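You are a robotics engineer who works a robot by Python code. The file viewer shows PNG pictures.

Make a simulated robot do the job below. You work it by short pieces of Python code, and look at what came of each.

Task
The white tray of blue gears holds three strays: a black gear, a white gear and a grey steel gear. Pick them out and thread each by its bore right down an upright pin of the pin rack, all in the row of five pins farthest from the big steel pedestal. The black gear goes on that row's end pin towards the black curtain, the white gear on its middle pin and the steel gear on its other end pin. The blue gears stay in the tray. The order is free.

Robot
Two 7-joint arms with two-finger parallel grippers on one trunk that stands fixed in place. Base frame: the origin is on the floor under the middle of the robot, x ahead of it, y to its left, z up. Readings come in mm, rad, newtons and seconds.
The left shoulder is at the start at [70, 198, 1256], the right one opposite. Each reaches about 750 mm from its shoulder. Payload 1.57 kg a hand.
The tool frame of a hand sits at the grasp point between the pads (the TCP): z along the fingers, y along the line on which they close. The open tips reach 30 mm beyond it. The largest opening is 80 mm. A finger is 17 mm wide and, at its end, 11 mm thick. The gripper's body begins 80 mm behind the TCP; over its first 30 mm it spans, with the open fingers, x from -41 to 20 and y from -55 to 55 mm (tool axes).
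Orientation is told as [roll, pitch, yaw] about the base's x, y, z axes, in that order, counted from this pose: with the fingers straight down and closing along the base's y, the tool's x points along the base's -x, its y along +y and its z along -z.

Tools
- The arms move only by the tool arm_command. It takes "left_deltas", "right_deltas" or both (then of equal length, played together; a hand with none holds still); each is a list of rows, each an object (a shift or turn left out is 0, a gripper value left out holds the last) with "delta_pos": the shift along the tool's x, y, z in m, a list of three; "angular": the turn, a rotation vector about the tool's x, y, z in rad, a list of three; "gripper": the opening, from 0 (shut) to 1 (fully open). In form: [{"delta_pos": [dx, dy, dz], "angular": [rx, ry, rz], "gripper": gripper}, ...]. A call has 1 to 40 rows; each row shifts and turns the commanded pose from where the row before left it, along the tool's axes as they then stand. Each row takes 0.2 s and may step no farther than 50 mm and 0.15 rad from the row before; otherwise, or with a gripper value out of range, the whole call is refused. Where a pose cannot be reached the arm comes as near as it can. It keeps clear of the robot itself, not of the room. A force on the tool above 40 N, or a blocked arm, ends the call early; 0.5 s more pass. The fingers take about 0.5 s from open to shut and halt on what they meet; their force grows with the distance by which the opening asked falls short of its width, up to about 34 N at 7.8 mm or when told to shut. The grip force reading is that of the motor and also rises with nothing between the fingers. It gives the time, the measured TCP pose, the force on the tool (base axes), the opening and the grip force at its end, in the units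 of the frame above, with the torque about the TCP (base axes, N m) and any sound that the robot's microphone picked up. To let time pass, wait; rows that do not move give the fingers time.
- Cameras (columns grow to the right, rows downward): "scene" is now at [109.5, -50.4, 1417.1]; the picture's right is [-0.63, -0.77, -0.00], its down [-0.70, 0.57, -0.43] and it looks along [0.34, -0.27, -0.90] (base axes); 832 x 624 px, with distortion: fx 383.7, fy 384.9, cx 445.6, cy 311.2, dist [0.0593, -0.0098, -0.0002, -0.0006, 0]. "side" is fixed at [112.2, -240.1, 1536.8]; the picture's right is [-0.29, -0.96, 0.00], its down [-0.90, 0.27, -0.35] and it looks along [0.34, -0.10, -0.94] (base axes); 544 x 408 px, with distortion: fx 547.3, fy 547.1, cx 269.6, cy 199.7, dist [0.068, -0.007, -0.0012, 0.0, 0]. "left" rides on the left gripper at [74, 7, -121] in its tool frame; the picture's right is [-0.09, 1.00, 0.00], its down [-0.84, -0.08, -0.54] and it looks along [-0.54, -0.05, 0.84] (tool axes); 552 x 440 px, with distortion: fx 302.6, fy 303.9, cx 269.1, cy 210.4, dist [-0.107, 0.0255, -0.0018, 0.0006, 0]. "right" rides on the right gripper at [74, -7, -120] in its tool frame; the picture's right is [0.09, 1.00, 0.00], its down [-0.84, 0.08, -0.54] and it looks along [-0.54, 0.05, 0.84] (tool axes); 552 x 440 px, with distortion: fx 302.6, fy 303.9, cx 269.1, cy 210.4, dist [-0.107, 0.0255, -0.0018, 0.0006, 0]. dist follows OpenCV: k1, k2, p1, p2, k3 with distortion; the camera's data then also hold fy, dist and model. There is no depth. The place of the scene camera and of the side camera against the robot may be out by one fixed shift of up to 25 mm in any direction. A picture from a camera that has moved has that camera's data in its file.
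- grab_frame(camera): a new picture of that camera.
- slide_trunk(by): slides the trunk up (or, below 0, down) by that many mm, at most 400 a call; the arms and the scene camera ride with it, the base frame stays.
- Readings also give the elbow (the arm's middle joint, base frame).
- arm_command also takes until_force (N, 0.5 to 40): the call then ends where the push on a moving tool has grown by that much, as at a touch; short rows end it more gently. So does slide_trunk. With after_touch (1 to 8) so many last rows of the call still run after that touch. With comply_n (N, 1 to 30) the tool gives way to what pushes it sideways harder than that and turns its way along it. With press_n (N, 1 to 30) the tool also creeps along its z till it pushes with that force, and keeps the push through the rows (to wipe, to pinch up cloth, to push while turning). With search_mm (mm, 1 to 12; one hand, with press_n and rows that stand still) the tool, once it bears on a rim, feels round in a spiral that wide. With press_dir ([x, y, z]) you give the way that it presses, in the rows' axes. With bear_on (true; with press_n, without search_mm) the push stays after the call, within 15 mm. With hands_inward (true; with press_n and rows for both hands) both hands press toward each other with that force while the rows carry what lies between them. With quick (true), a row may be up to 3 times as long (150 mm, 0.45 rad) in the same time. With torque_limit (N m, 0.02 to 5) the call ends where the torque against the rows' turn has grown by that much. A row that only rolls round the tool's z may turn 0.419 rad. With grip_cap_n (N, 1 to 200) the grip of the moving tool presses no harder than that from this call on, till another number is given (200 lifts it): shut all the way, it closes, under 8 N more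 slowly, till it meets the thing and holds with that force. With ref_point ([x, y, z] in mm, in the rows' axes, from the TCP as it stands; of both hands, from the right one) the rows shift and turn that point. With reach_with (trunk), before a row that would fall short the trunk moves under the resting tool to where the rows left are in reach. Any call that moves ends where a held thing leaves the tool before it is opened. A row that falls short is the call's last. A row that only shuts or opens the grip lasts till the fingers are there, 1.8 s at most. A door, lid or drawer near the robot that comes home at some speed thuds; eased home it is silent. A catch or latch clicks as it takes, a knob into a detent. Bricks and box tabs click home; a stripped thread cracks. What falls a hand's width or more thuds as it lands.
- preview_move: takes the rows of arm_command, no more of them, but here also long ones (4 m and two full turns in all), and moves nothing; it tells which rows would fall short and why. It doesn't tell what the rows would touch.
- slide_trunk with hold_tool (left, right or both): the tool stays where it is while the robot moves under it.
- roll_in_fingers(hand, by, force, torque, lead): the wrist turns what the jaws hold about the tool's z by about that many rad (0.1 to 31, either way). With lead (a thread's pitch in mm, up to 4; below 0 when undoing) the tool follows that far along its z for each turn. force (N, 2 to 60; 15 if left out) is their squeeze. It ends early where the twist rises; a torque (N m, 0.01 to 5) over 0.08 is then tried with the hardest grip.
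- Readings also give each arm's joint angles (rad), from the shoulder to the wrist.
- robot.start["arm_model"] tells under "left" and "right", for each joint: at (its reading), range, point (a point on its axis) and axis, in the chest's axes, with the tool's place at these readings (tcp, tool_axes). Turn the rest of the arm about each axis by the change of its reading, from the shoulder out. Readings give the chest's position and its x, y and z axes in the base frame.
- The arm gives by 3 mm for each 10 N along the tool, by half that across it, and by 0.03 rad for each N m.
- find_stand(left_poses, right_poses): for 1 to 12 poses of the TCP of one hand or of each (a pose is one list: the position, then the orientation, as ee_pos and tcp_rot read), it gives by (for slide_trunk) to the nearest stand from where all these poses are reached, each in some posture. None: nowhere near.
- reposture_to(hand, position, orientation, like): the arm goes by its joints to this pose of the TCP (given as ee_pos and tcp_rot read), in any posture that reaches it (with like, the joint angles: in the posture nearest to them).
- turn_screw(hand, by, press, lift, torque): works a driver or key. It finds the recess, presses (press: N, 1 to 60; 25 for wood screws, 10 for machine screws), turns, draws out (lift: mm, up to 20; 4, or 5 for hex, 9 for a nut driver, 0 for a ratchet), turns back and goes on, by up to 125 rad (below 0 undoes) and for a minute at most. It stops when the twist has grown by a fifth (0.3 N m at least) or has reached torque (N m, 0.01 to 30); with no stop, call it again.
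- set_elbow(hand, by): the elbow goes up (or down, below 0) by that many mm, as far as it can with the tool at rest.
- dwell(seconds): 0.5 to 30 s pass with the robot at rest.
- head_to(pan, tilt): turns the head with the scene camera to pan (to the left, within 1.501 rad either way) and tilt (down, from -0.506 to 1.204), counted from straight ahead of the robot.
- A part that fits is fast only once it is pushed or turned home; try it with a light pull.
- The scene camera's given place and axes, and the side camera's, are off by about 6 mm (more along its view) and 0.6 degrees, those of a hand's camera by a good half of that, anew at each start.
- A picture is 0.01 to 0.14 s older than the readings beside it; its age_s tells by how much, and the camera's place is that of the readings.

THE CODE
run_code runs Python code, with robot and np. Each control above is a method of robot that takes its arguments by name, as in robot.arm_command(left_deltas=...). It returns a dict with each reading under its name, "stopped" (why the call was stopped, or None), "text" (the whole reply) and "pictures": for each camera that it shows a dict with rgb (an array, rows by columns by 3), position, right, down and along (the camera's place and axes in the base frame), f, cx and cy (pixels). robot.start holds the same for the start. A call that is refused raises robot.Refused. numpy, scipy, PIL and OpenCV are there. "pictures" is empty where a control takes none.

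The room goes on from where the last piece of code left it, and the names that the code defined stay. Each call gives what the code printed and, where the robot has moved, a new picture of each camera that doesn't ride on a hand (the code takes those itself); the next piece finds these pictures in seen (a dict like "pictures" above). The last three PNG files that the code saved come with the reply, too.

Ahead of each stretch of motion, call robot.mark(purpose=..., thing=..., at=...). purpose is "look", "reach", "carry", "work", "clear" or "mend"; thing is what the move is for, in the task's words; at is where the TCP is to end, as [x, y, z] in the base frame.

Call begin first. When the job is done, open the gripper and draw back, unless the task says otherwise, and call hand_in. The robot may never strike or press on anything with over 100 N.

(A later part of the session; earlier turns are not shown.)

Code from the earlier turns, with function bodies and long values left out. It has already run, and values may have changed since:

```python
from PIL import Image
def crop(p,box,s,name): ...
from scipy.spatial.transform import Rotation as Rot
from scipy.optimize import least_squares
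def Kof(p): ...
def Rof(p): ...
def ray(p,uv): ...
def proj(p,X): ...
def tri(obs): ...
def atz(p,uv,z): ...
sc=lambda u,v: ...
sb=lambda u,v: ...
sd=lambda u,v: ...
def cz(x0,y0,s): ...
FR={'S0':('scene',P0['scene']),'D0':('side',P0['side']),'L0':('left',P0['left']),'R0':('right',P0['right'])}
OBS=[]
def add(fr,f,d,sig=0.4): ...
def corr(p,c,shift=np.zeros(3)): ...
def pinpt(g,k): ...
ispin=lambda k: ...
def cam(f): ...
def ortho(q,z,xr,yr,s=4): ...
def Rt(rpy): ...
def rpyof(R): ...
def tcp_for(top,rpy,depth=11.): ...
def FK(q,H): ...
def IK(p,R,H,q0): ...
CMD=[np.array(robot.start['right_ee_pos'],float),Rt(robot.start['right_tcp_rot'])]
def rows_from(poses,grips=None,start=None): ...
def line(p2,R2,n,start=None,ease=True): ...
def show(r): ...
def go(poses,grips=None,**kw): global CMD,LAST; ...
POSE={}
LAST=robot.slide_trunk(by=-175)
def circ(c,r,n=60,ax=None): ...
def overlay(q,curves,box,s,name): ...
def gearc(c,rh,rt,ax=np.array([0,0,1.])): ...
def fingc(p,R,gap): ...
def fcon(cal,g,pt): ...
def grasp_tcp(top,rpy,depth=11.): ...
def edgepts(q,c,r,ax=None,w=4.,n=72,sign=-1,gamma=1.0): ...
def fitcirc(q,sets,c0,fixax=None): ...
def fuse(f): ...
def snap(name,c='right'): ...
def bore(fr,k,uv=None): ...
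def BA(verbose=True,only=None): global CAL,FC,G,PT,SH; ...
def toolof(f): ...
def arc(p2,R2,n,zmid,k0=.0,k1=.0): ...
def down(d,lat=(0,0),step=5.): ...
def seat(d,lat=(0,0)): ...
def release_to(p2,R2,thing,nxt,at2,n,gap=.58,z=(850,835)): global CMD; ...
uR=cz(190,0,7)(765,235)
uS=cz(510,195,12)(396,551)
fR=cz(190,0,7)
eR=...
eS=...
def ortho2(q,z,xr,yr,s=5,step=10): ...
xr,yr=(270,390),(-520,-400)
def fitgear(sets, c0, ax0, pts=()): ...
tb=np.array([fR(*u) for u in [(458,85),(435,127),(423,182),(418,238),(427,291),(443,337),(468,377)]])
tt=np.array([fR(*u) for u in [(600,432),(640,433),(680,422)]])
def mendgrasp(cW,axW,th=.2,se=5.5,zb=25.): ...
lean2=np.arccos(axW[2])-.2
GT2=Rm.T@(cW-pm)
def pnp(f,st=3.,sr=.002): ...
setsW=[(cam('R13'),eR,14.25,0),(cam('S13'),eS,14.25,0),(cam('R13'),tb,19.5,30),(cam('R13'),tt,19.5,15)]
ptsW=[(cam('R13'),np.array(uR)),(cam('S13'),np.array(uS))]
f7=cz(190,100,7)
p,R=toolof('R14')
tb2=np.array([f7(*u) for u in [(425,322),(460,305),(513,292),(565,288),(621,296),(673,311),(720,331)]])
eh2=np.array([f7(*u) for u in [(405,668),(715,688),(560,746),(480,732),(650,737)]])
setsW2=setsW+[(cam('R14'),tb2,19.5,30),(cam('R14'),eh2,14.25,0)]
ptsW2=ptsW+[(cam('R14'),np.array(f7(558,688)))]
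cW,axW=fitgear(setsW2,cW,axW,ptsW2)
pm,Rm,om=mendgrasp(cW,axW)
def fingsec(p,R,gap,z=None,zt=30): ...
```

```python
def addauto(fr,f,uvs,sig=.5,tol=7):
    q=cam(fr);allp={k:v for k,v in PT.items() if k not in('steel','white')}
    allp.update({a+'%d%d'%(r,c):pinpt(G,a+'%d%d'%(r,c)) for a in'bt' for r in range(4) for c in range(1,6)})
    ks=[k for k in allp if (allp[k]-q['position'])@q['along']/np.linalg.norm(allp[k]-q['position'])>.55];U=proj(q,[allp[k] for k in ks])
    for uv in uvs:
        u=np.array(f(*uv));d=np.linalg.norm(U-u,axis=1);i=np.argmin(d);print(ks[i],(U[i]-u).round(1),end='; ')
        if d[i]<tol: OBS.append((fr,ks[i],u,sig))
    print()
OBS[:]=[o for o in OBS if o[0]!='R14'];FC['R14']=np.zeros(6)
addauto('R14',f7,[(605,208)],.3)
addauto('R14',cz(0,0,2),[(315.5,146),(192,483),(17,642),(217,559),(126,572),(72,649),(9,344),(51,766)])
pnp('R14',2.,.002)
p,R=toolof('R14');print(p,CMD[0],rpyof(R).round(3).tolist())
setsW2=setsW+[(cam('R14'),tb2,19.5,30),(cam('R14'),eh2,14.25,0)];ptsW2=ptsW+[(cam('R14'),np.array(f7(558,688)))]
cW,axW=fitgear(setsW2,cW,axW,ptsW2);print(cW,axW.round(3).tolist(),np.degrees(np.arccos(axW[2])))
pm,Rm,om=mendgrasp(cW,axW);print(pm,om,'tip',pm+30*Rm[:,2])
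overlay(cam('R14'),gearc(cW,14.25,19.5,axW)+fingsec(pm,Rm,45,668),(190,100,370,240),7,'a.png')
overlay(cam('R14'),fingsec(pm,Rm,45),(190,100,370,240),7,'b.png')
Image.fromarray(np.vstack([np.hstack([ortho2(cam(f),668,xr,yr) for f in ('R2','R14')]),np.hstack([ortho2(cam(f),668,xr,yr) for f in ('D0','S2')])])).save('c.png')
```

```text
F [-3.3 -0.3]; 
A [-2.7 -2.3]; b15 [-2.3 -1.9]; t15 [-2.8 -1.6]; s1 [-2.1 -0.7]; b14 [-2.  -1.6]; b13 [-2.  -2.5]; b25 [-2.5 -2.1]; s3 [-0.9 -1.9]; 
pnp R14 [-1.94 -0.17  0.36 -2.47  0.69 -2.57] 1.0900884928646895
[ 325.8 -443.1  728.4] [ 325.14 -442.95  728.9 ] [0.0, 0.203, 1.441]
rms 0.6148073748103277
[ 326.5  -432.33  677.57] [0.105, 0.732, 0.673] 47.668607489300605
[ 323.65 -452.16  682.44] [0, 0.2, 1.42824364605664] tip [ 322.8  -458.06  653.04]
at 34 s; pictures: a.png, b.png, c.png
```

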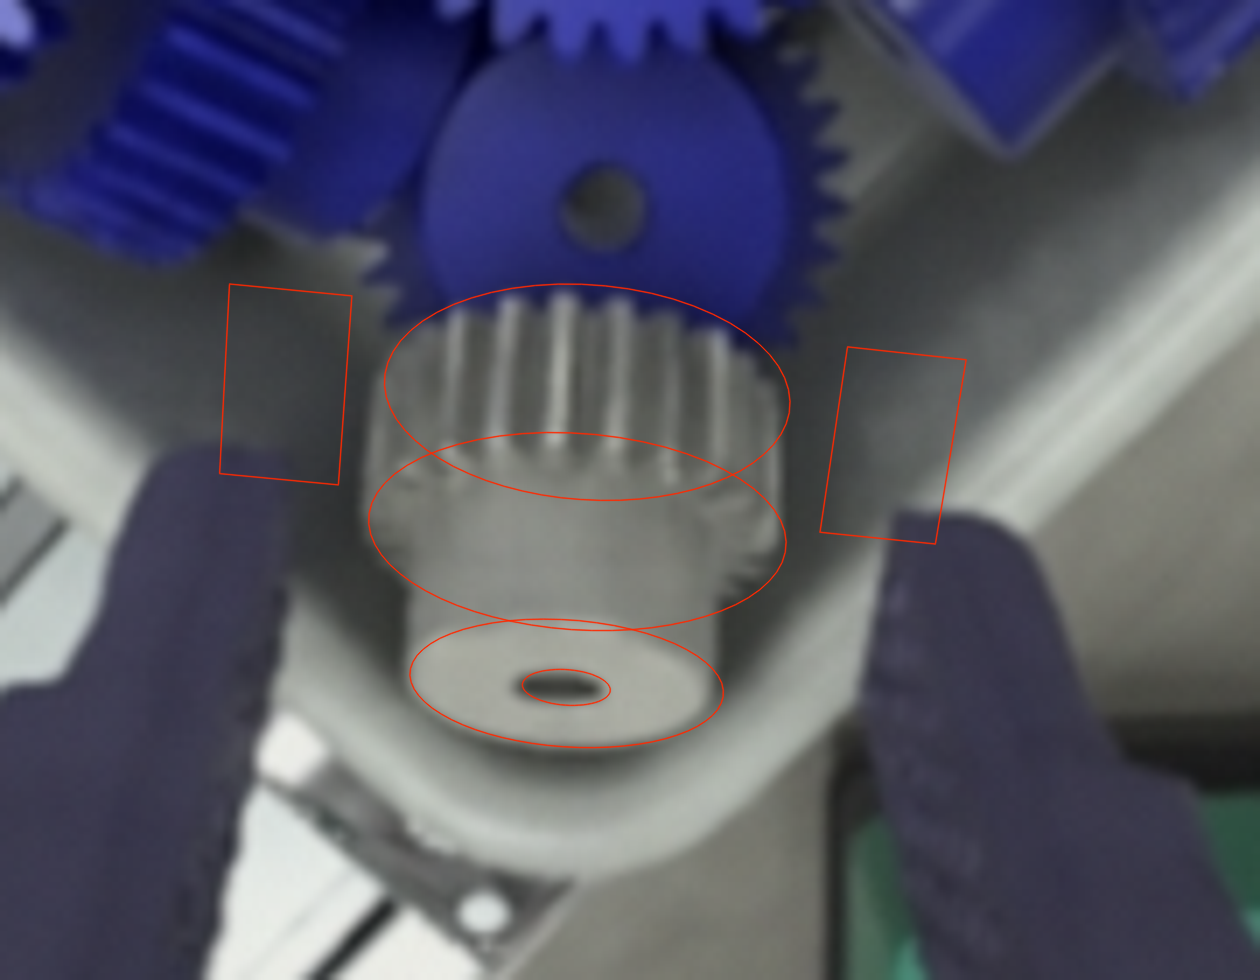

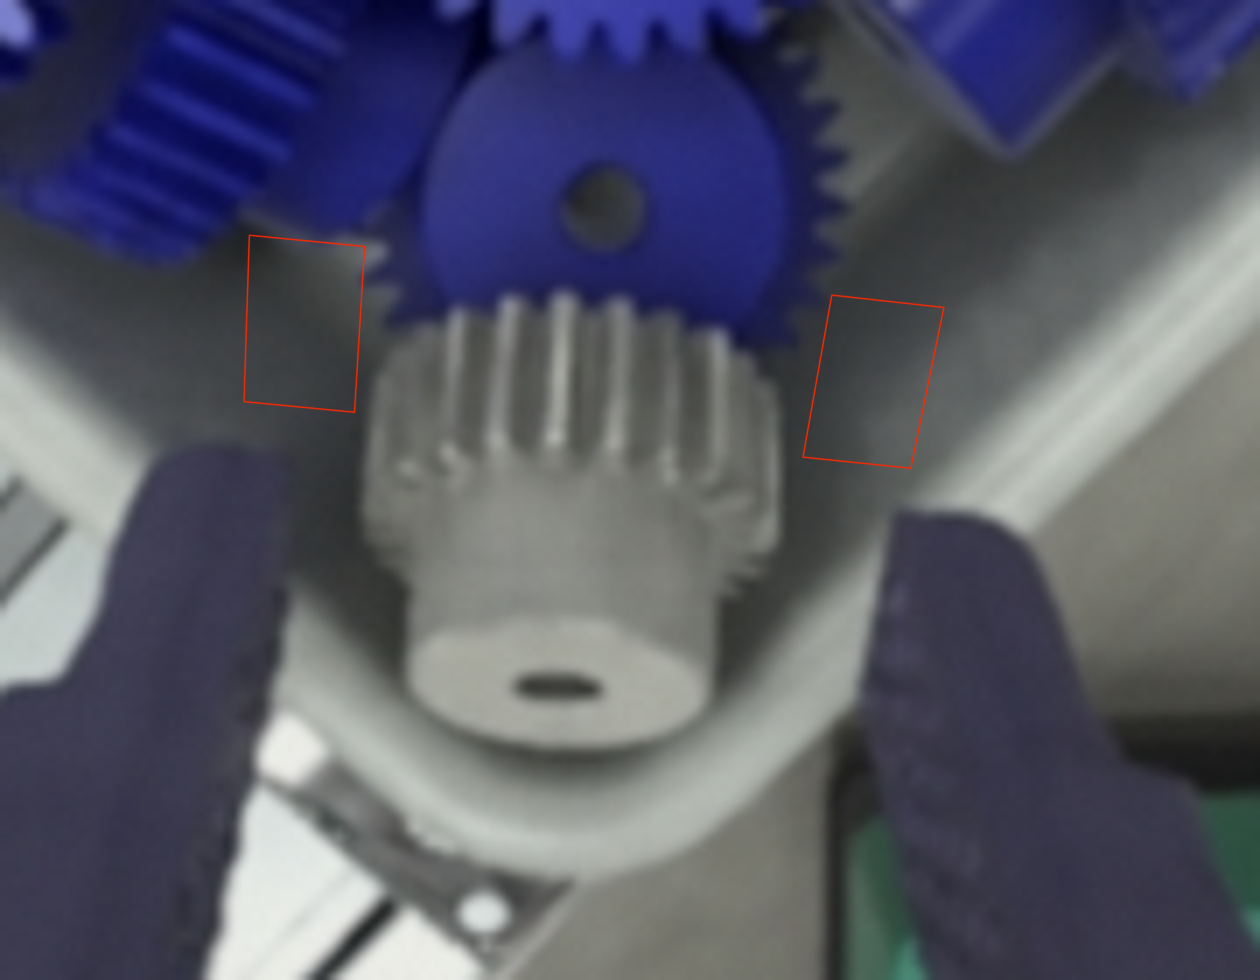

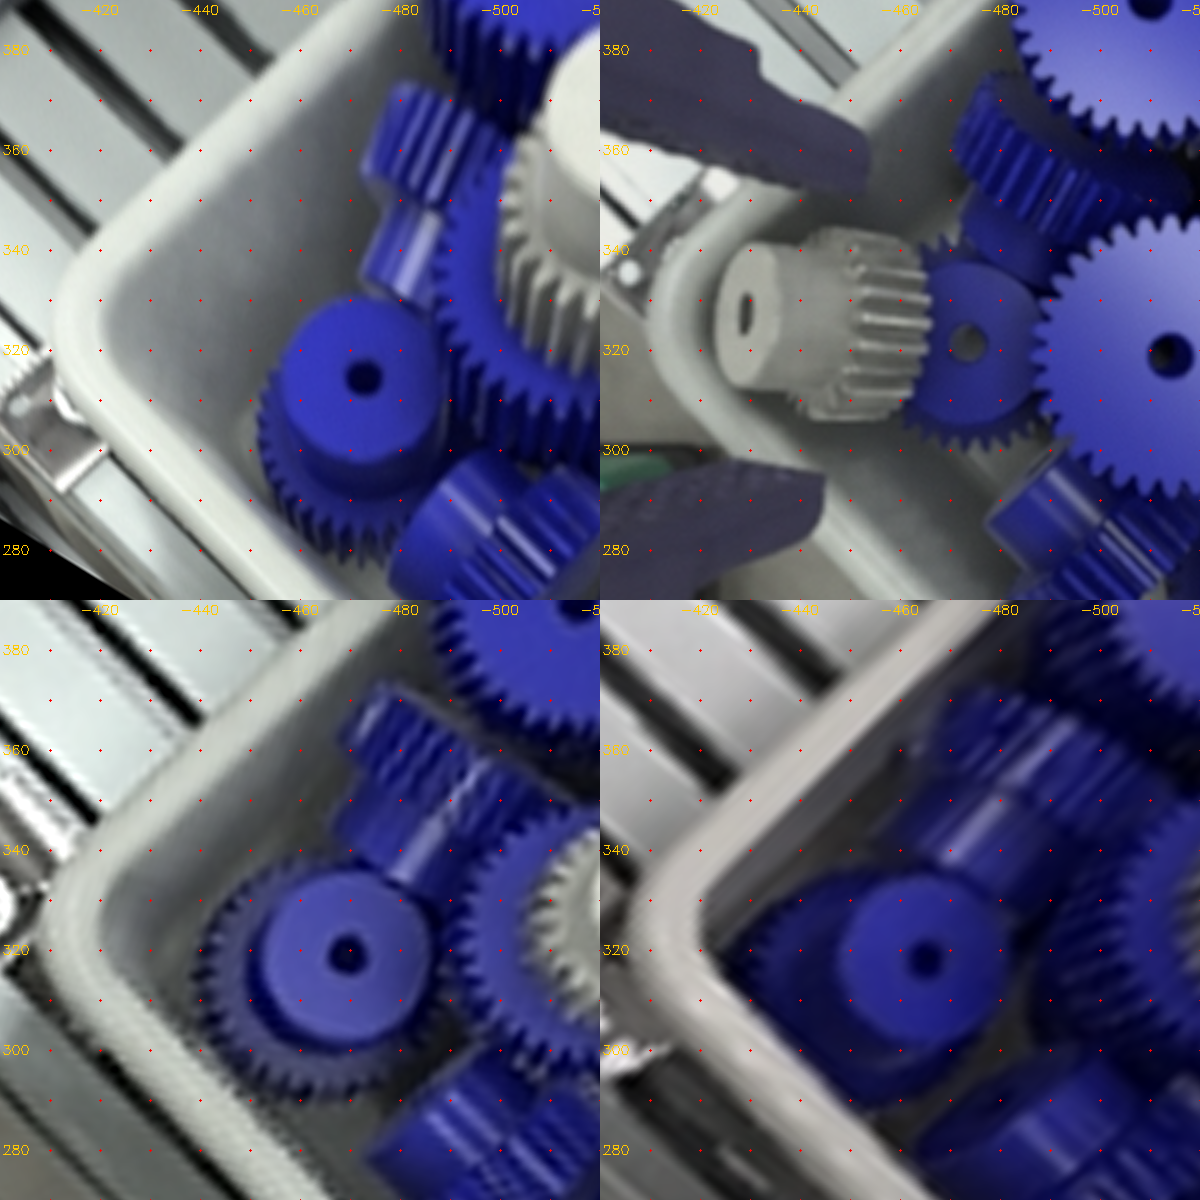

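```python
cW2=cW+np.array([.5,0,0]);az=1.46;tl=np.radians(47.7);axW2=np.array([np.sin(tl)*np.cos(az),np.sin(tl)*np.sin(az),np.cos(tl)])
pm,Rm,om=mendgrasp(cW2,axW2,se=6.,zb=24.)
tgt=pm-1.8*Rm[:,1]
p,R=toolof('R14');pc=CMD[0]+(tgt-p)
D=(pc-CMD[0])@Rm[:,2];print(tgt,pc,D)
ds=[D-5,D-10,D-15,D-20,D-25]+list(np.linspace(D-28,0,8))
r=go([(pc-d*Rm[:,2],Rm) for d in ds],until_force=4)
snap('R15');snap('S15','scene')
overlay(cam('R15'),fingc(*toolof('R15'),46.5),(170,100,380,270),6,'a.png');crop(FR['S15'][1],(510,195,600,275),12,'b.png')
```

```text
[ 326.52 -452.94  681.53] [ 325.85 -452.79  682.03] 47.86370747265835
cmd [ 325.85 -452.79  682.03] [0.0, 0.2, 1.46]
t 36.9 stopped stopped in row 10 (right hand): the force on the tool changed by as much as was asked; the commanded pose now lies on the row's line, as far along as the tool got pos [326.6, -451.8, 697.5] rot [0.0, 0.199, 1.46] F [0.6, -1.6, 1.5] T [-0.03, -0.04, 0.04] gap 45.1 grip 0.0 q [-0.613, 1.297, 0.089, 1.993, 0.934, -1.299, -0.99] chest [2.0, -2.3, 1081.6]
at 37 s; pictures: scene, side, a.png, b.png
```

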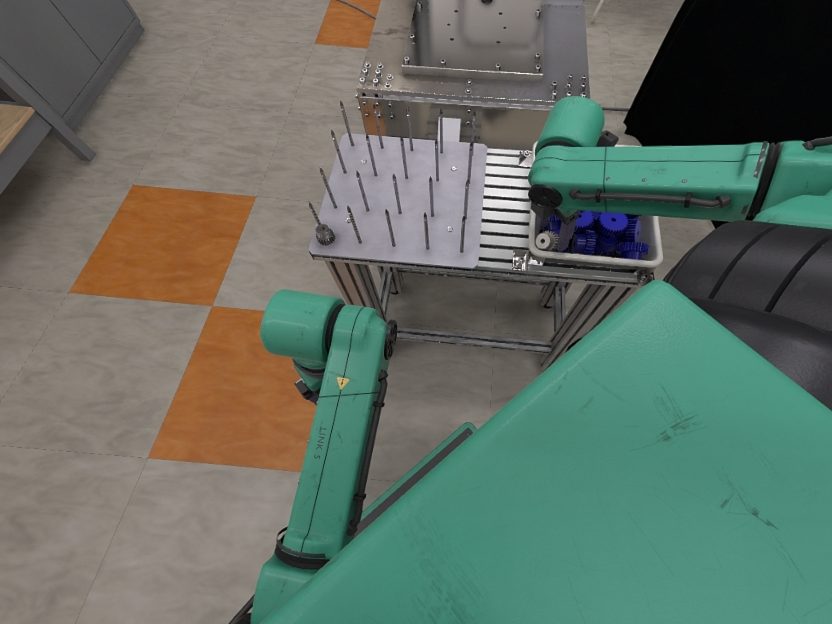

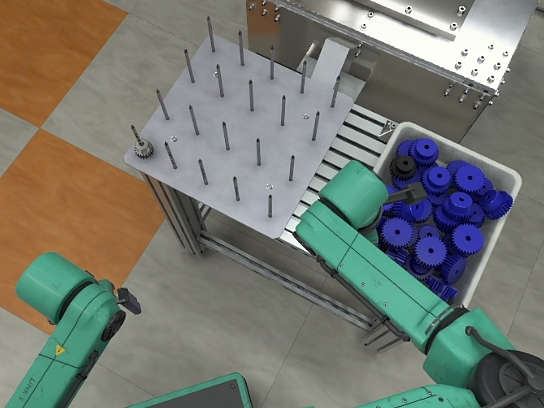

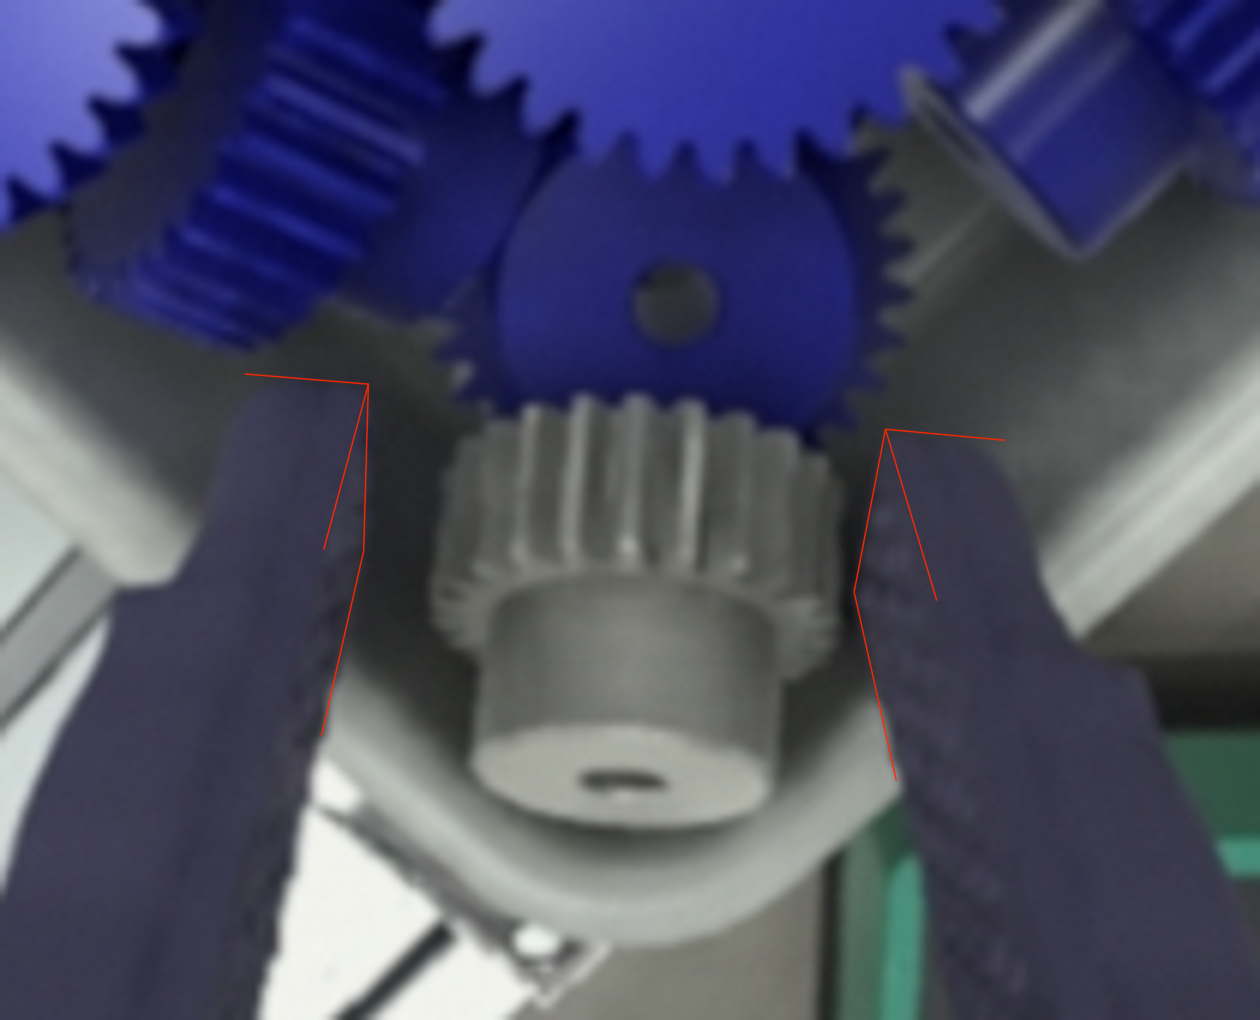

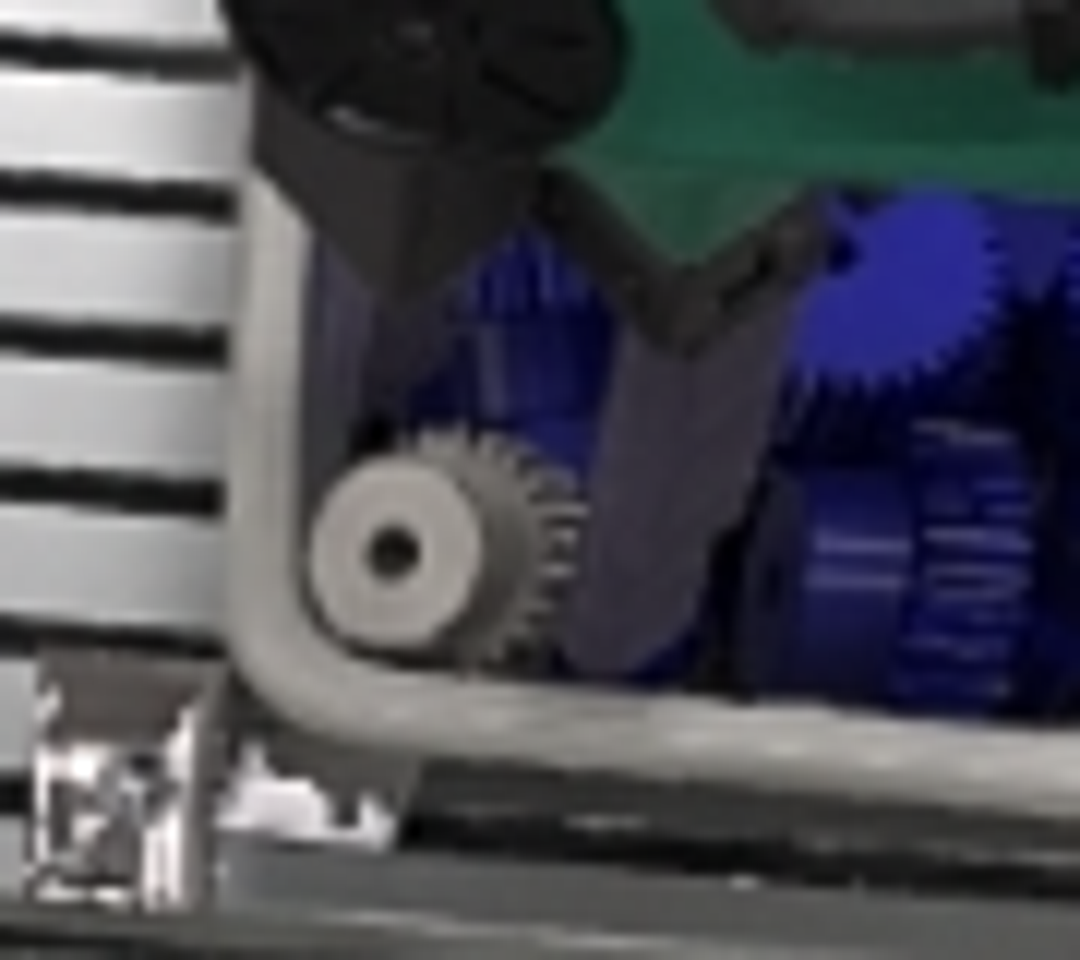

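```python
f6=cz(170,100,6)
tb3=np.array([f6(*u) for u in [(497,420),(535,402),(585,393),(638,393),(692,399),(742,411),(785,430),(820,453)]])
eh3=np.array([f6(*u) for u in [(472,762),(775,783),(625,828),(540,812),(720,818),(620,724),(530,729),(720,741)]])
def posefit(fr,c,ax,sets,pts,st=2.,sr=.002):
    cn,p=FR[fr];sc_=np.r_[1,1,1,.001,.001,.001]
    def f(x):
        q=corr(p,CAL[cn]+x*sc_);rr=[]
        for uv,r,h in sets:
            C=proj(q,circ(c-h*ax,r,241,ax))
            for u in uv:
                i=np.argmin(np.linalg.norm((C[1:]+C[:-1])/2-u,axis=1));t=C[i+1]-C[i];t/=np.linalg.norm(t);rr.append((u-C[i])@[t[1],-t[0]]/.5)
        for X,u in pts: rr+=list((proj(q,X)-u)/.4)
        return np.r_[rr,x[:3]/st,x[3:]*.001/sr]
    s=least_squares(f,np.zeros(6));FC[fr]=s.x*sc_;print(s.x,np.std(s.fun))
posefit('R15',cW2,axW2,[(tb3,19.5,30),(eh3,14.1,0)],[(cW2,np.array(f6(623,782))),(PT['F'],np.array(f6(676,302)))])
p,R=toolof('R15');print(p,POSE['R15'][0])
for h in(0,15,30): print(h,R.T@(cW2-h*axW2-p))
overlay(cam('R15'),gearc(cW2,14.1,19.5,axW2)+fingsec(p,R,45),(170,100,380,270),6,'a.png')
print(fingsec(p,R,45))
```

```text
[-1.62 -0.2  -2.62 -0.7   0.35  0.61] 1.300708378410253
[ 327.52 -451.99  699.51] [ 325.84 -450.72  697.2 ]
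0 [-23.47   2.69  17.6 ]
15 [-14.62   2.71  29.71]
30 [-5.76  2.73 41.82]
[array([[ 303.61, -463.76,  671.79],
       [ 292.67, -462.55,  671.78],
       [ 294.5 , -445.99,  668.39],
       [ 305.43, -447.2 ,  668.4 ],
       [ 303.61, -463.76,  671.79]]), array([[ 348.34, -468.69,  671.82],
       [ 359.27, -469.89,  671.83],
       [ 361.1 , -453.34,  668.44],
       [ 350.16, -452.13,  668.43],
       [ 348.34, -468.69,  671.82]])]
at 37 s; pictures: a.png
```

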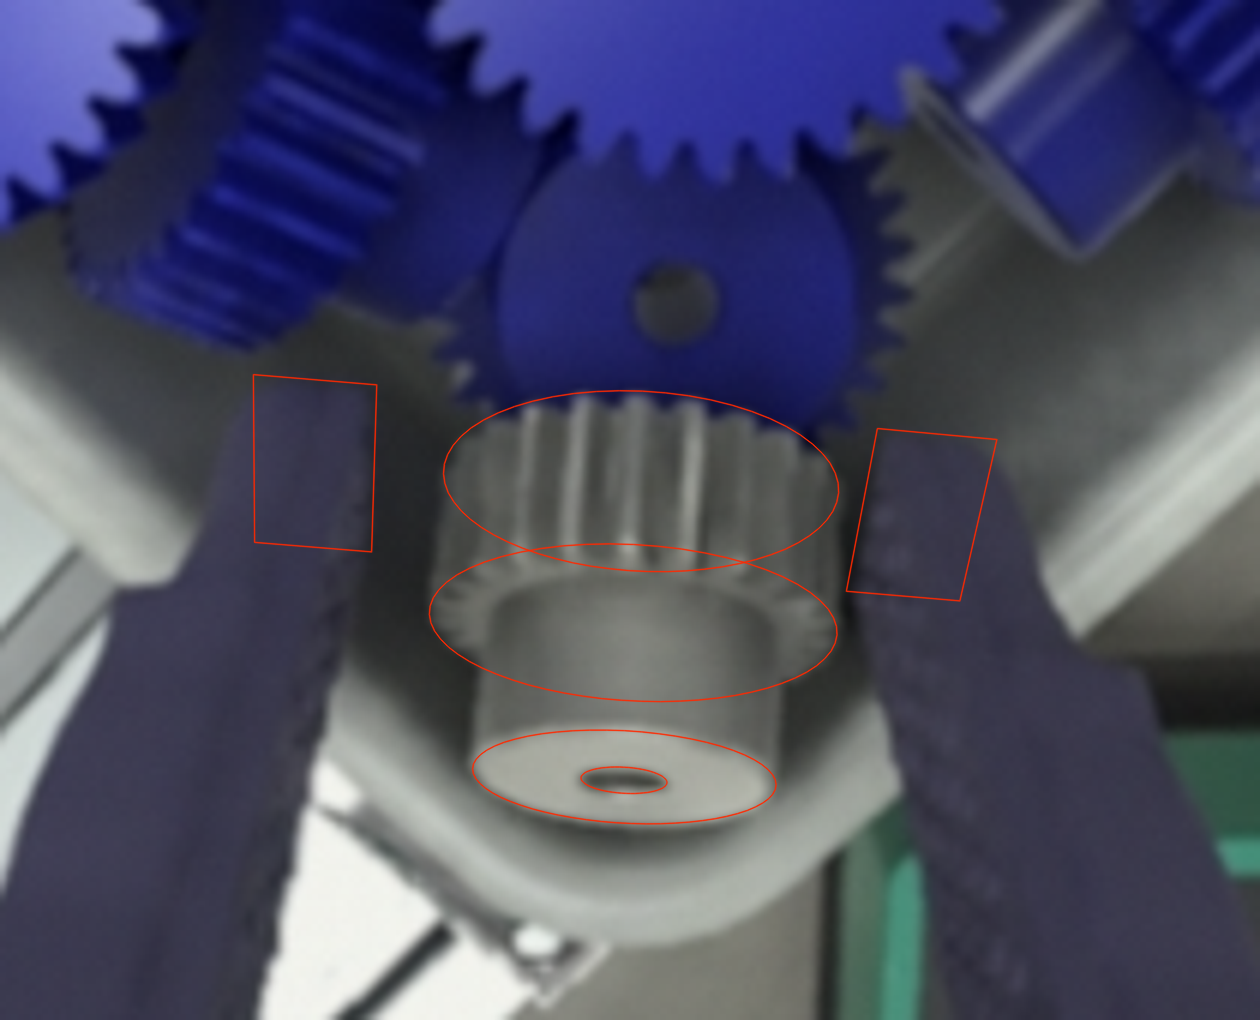

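```python
# the commanded pose lies on the last row's line, at the height reached
d=(pc[2]-697.3)/Rm[2,2];CMD=[pc-d*Rm[:,2],Rm];print(CMD[0])
p,R=toolof('R15')
tgt=cW2-Rm@np.array([-3.3,0,22.3]);off=np.array([.9,-.4,.8])   # seen minus commanded, from the last two pictures
pc2=tgt-off;print(tgt,pc2)
robot.mark(purpose='mend',thing='white gear',at=[float(v) for v in tgt])
p0=CMD[0];e=pc2+[0,0,4.5]
path=[(p0+[0,-.5,4],Rm),(np.r_[(p0+(e-p0)*.25)[:2],e[2]+1.5],Rm),(np.r_[(p0+(e-p0)*.7)[:2],e[2]+1.5],Rm),(e,Rm)]
go(path);snap('R16');snap('S16','scene')
overlay(cam('R16'),gearc(cW2,14.1,19.5,axW2),(170,80,380,250),6,'a.png');crop(FR['S16'][1],(510,195,600,275),12,'b.png')
```

```text
[ 326.2  -449.71  697.3 ]
[ 327.13 -431.14  700.08] [ 326.23 -430.74  699.28]
cmd [ 326.23 -430.74  703.78] [0.0, 0.2, 1.46]
t 38.0 stopped None pos [324.5, -429.4, 706.3] rot [0.0, 0.199, 1.46] F [-0.3, -0.1, -0.8] T [0.0, 0.02, 0.01] gap 45.3 grip 0.0 q [-0.623, 1.293, 0.099, 2.072, 0.918, -1.346, -0.929] chest [1.9, -2.0, 1081.6]
at 38 s; pictures: scene, side, a.png, b.png
```

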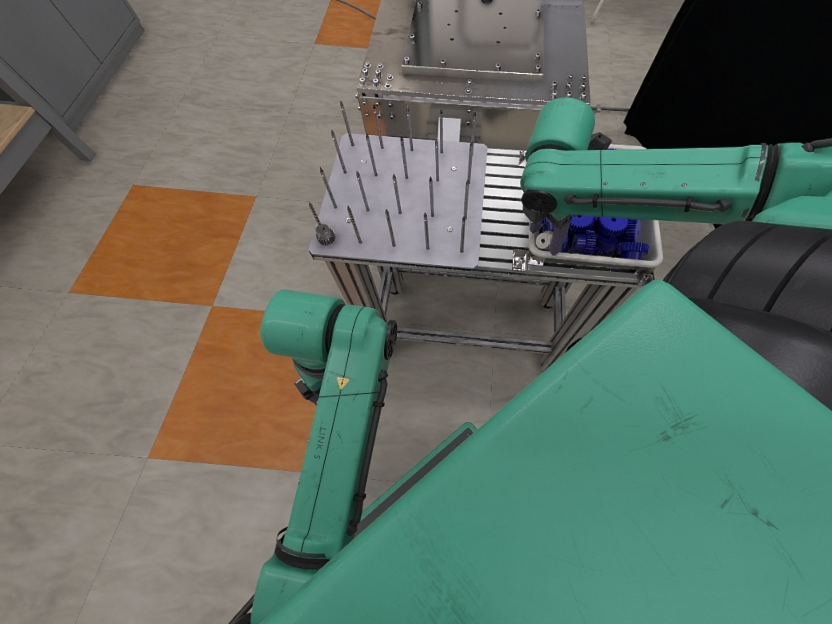

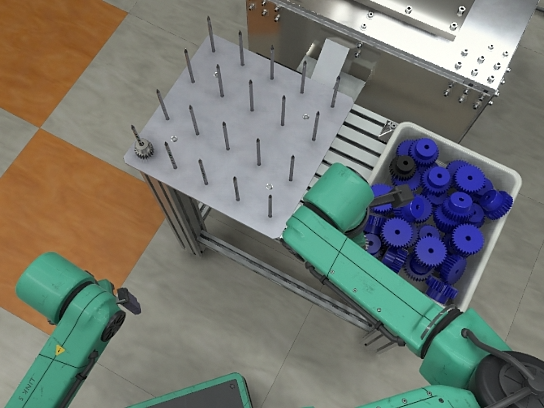

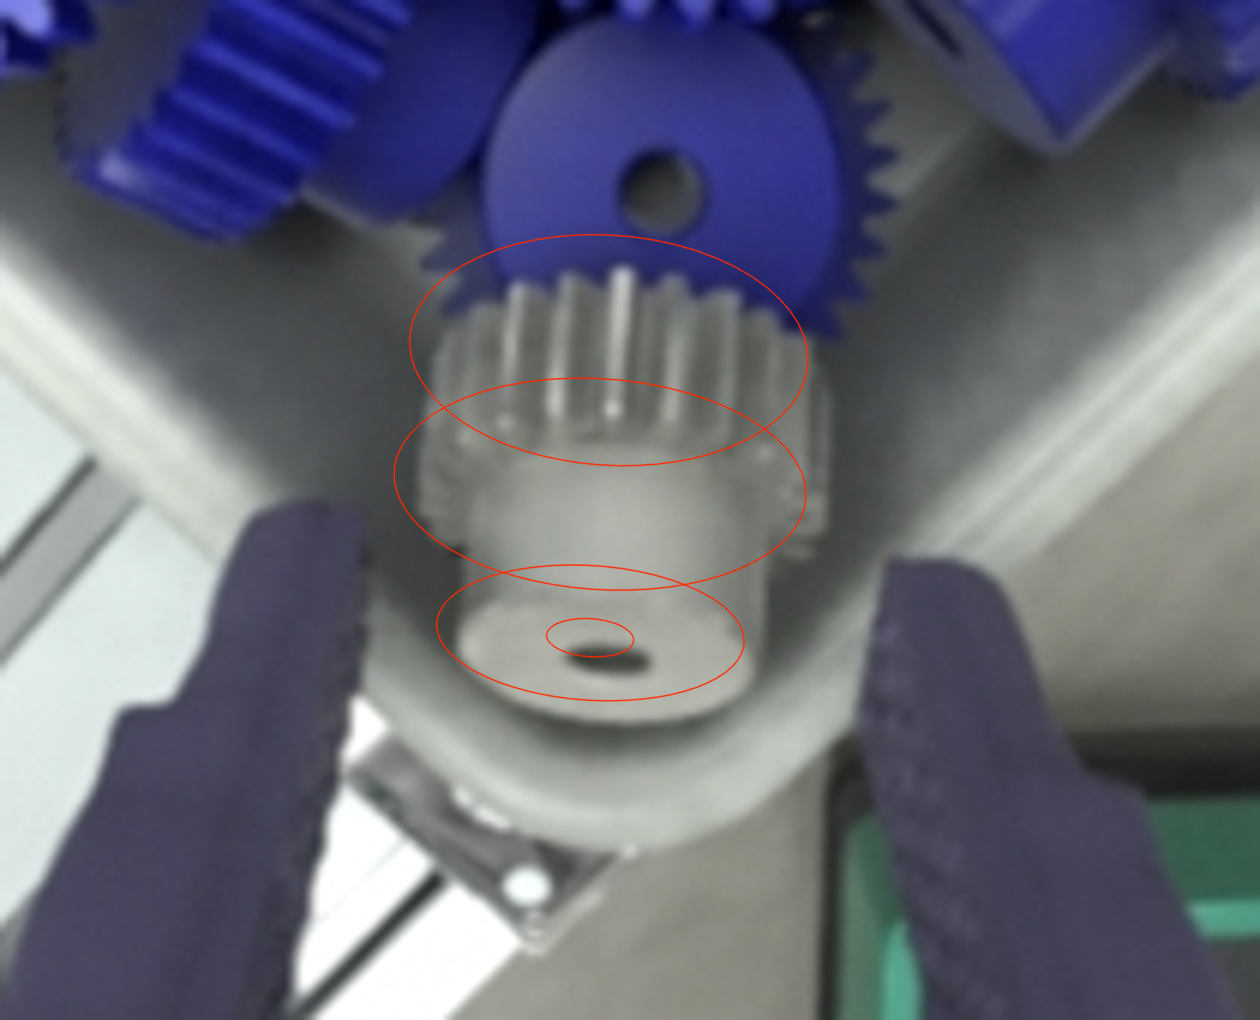

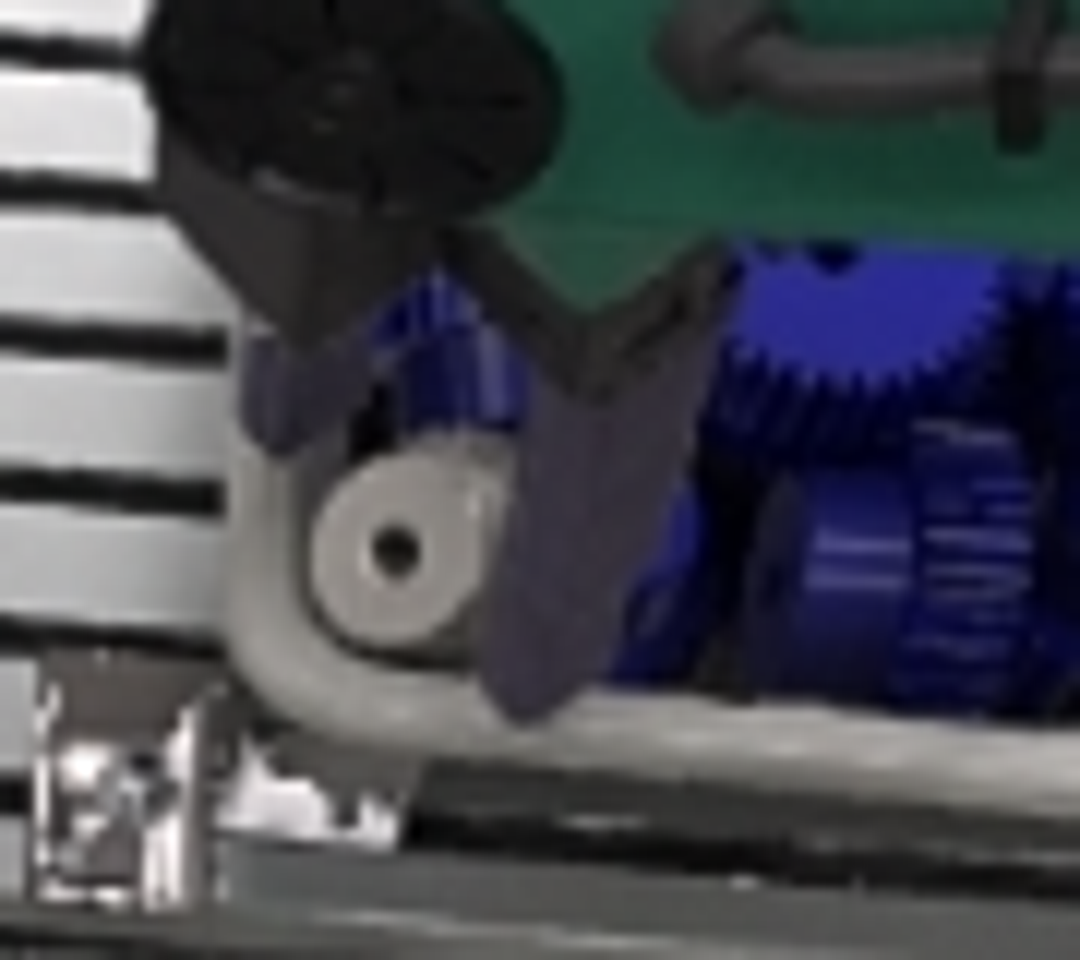

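```python
f6=cz(170,80,6)
tb4=np.array([f6(*u) for u in [(482,303),(520,281),(570,270),(623,266),(675,274),(726,289),(770,311),(803,338)]])
eh4=np.array([f6(*u) for u in [(457,645),(756,672),(620,724),(520,703),(700,715)]])
posefit('R16',cW2,axW2,[(tb4,19.5,30),(eh4,14.1,0)],[(cW2,np.array(f6(608,660))),(PT['F'],np.array(f6(662,192)))])
p,R=toolof('R16');print(p,POSE['R16'][0],R.T@(cW2-p))
dl=tgt-p;print(dl)
if np.abs(dl[:2]).max()<4 and -9<dl[2]<-2:
    p0=CMD[0];tot=-dl[2]+1.0
    zs=np.linspace(2,tot,6)
    go([(p0+np.r_[dl[:2]*min(1,(i+1)/2),-z],Rm) for i,z in enumerate(zs)],[.45]*6,until_force=3)
    pend=p0+np.r_[dl[:2],-tot]
    snap('R17');snap('S17','scene')
    crop(FR['R17'][1],(170,80,380,250),6,'a.png');crop(FR['S17'][1],(510,195,600,275),12,'b.png')
```

```text
[-1.68 -2.11 -2.59  0.33  0.49  0.96] 1.240061671899831
[ 326.64 -431.58  707.84] [ 324.93 -428.68  706.22] [-5.31 -0.41 29.81]
[ 0.49  0.45 -7.76]
cmd [ 326.72 -430.29  695.02] [0.0, 0.2, 1.46]
t 39.5 stopped stopped in row 5 (right hand): the force on the tool changed by as much as was asked; the commanded pose now lies on the row's line, as far along as the tool got pos [325.4, -430.3, 700.2] rot [0.002, 0.198, 1.46] F [-0.4, 0.0, 0.3] T [-0.01, -0.02, 0.01] gap 36.4 grip 0.0 q [-0.595, 1.306, 0.052, 2.054, 0.916, -1.323, -0.922] chest [1.9, -2.1, 1081.6]
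at 40 s; pictures: scene, side, a.png, b.png
```

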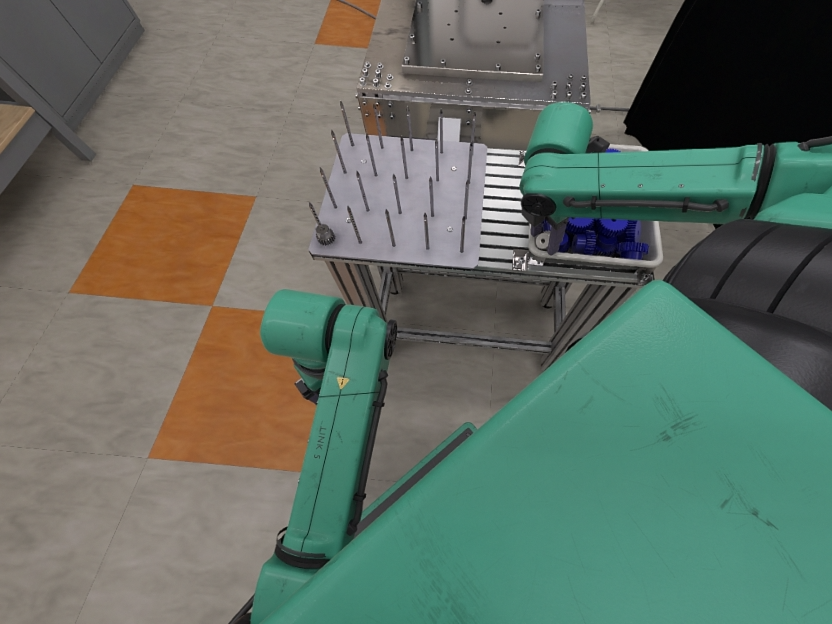

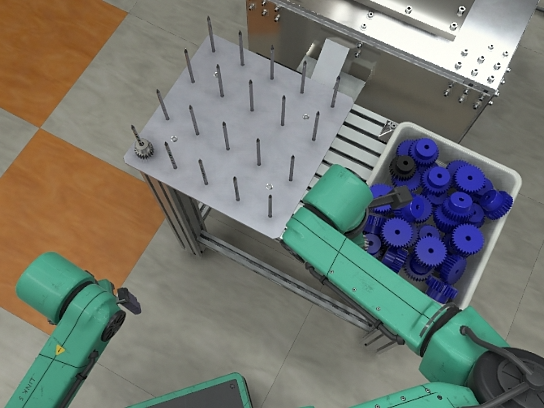

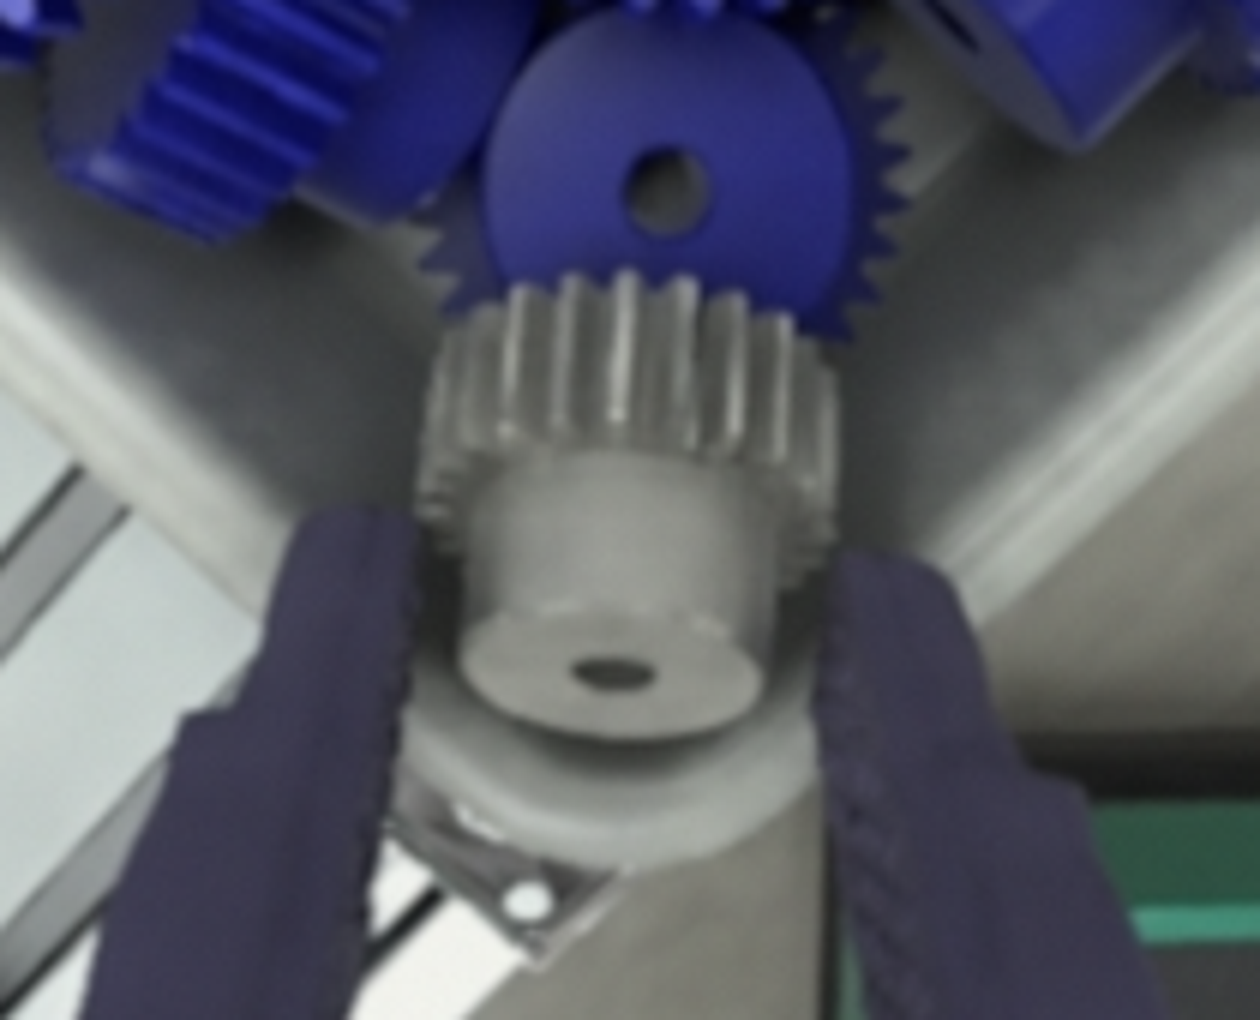

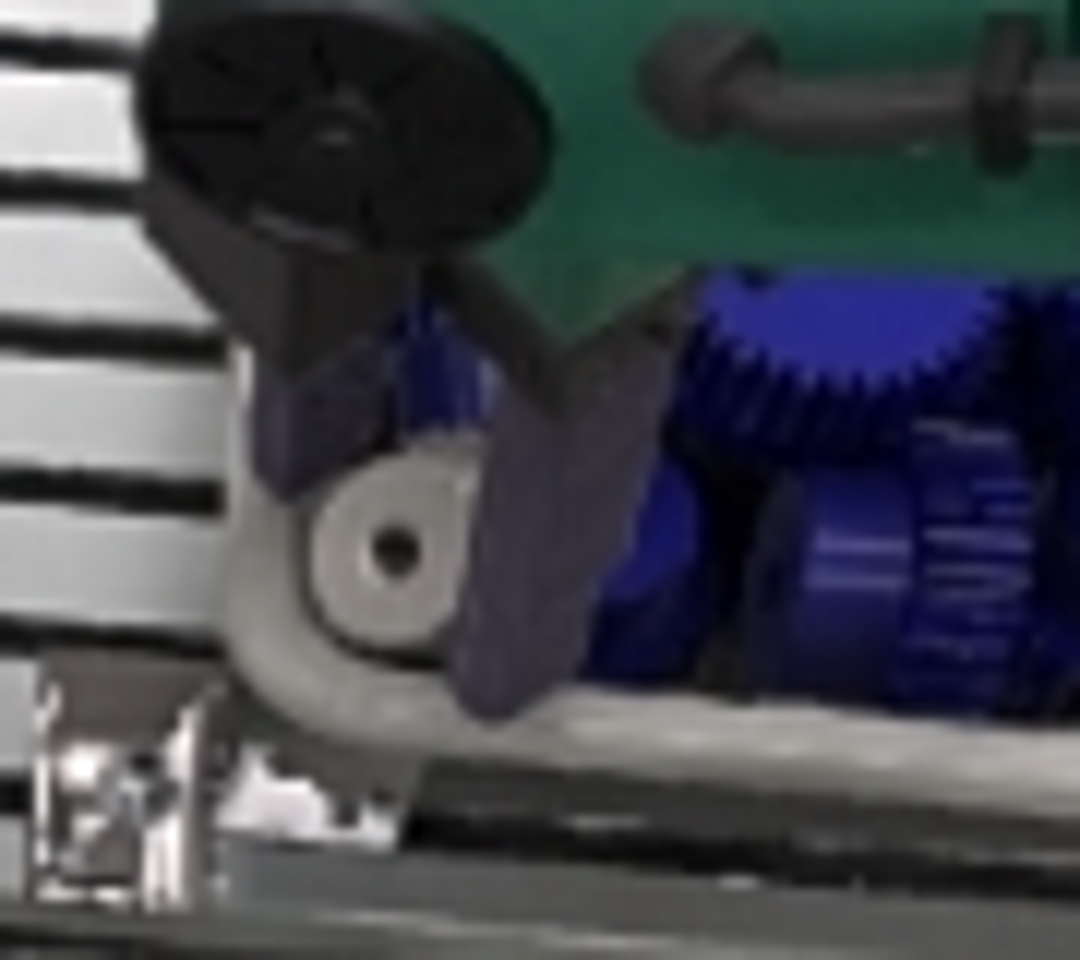

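```python
CMD=[np.array([326.0,-430.2,700.0]),Rm]
go([tuple(CMD)]*2,[0,0],grip_cap_n=12)
snap('R18');snap('S18','scene')
crop(FR['R18'][1],(170,80,380,250),6,'a.png');crop(FR['S18'][1],(510,195,600,275),12,'b.png')
cI,e=tri([(cam('R13'),cz(0,0,2)(388,153.5)),(cam('R14'),cz(0,0,2)(556.5,117)),(cam('S13'),cz(300,90,4)(1117,504))]);print(cI,e)
```

```text
cmd [ 326.  -430.2  700. ] [0.0, 0.2, 1.46]
t 41.0 stopped None pos [325.4, -430.2, 700.2] rot [0.002, 0.198, 1.459] F [0.0, -0.2, 0.1] T [-0.01, -0.02, -0.01] gap 27.3 grip 10.1 q [-0.593, 1.306, 0.052, 2.054, 0.918, -1.323, -0.922] chest [2.0, -2.1, 1081.6]
[ 319.42 -512.37  688.48] [array([0.4, 0.4]), array([ 0.7, -0.5]), array([-0. ,  0.1])]
at 41 s; pictures: scene, side, a.png, b.png
```

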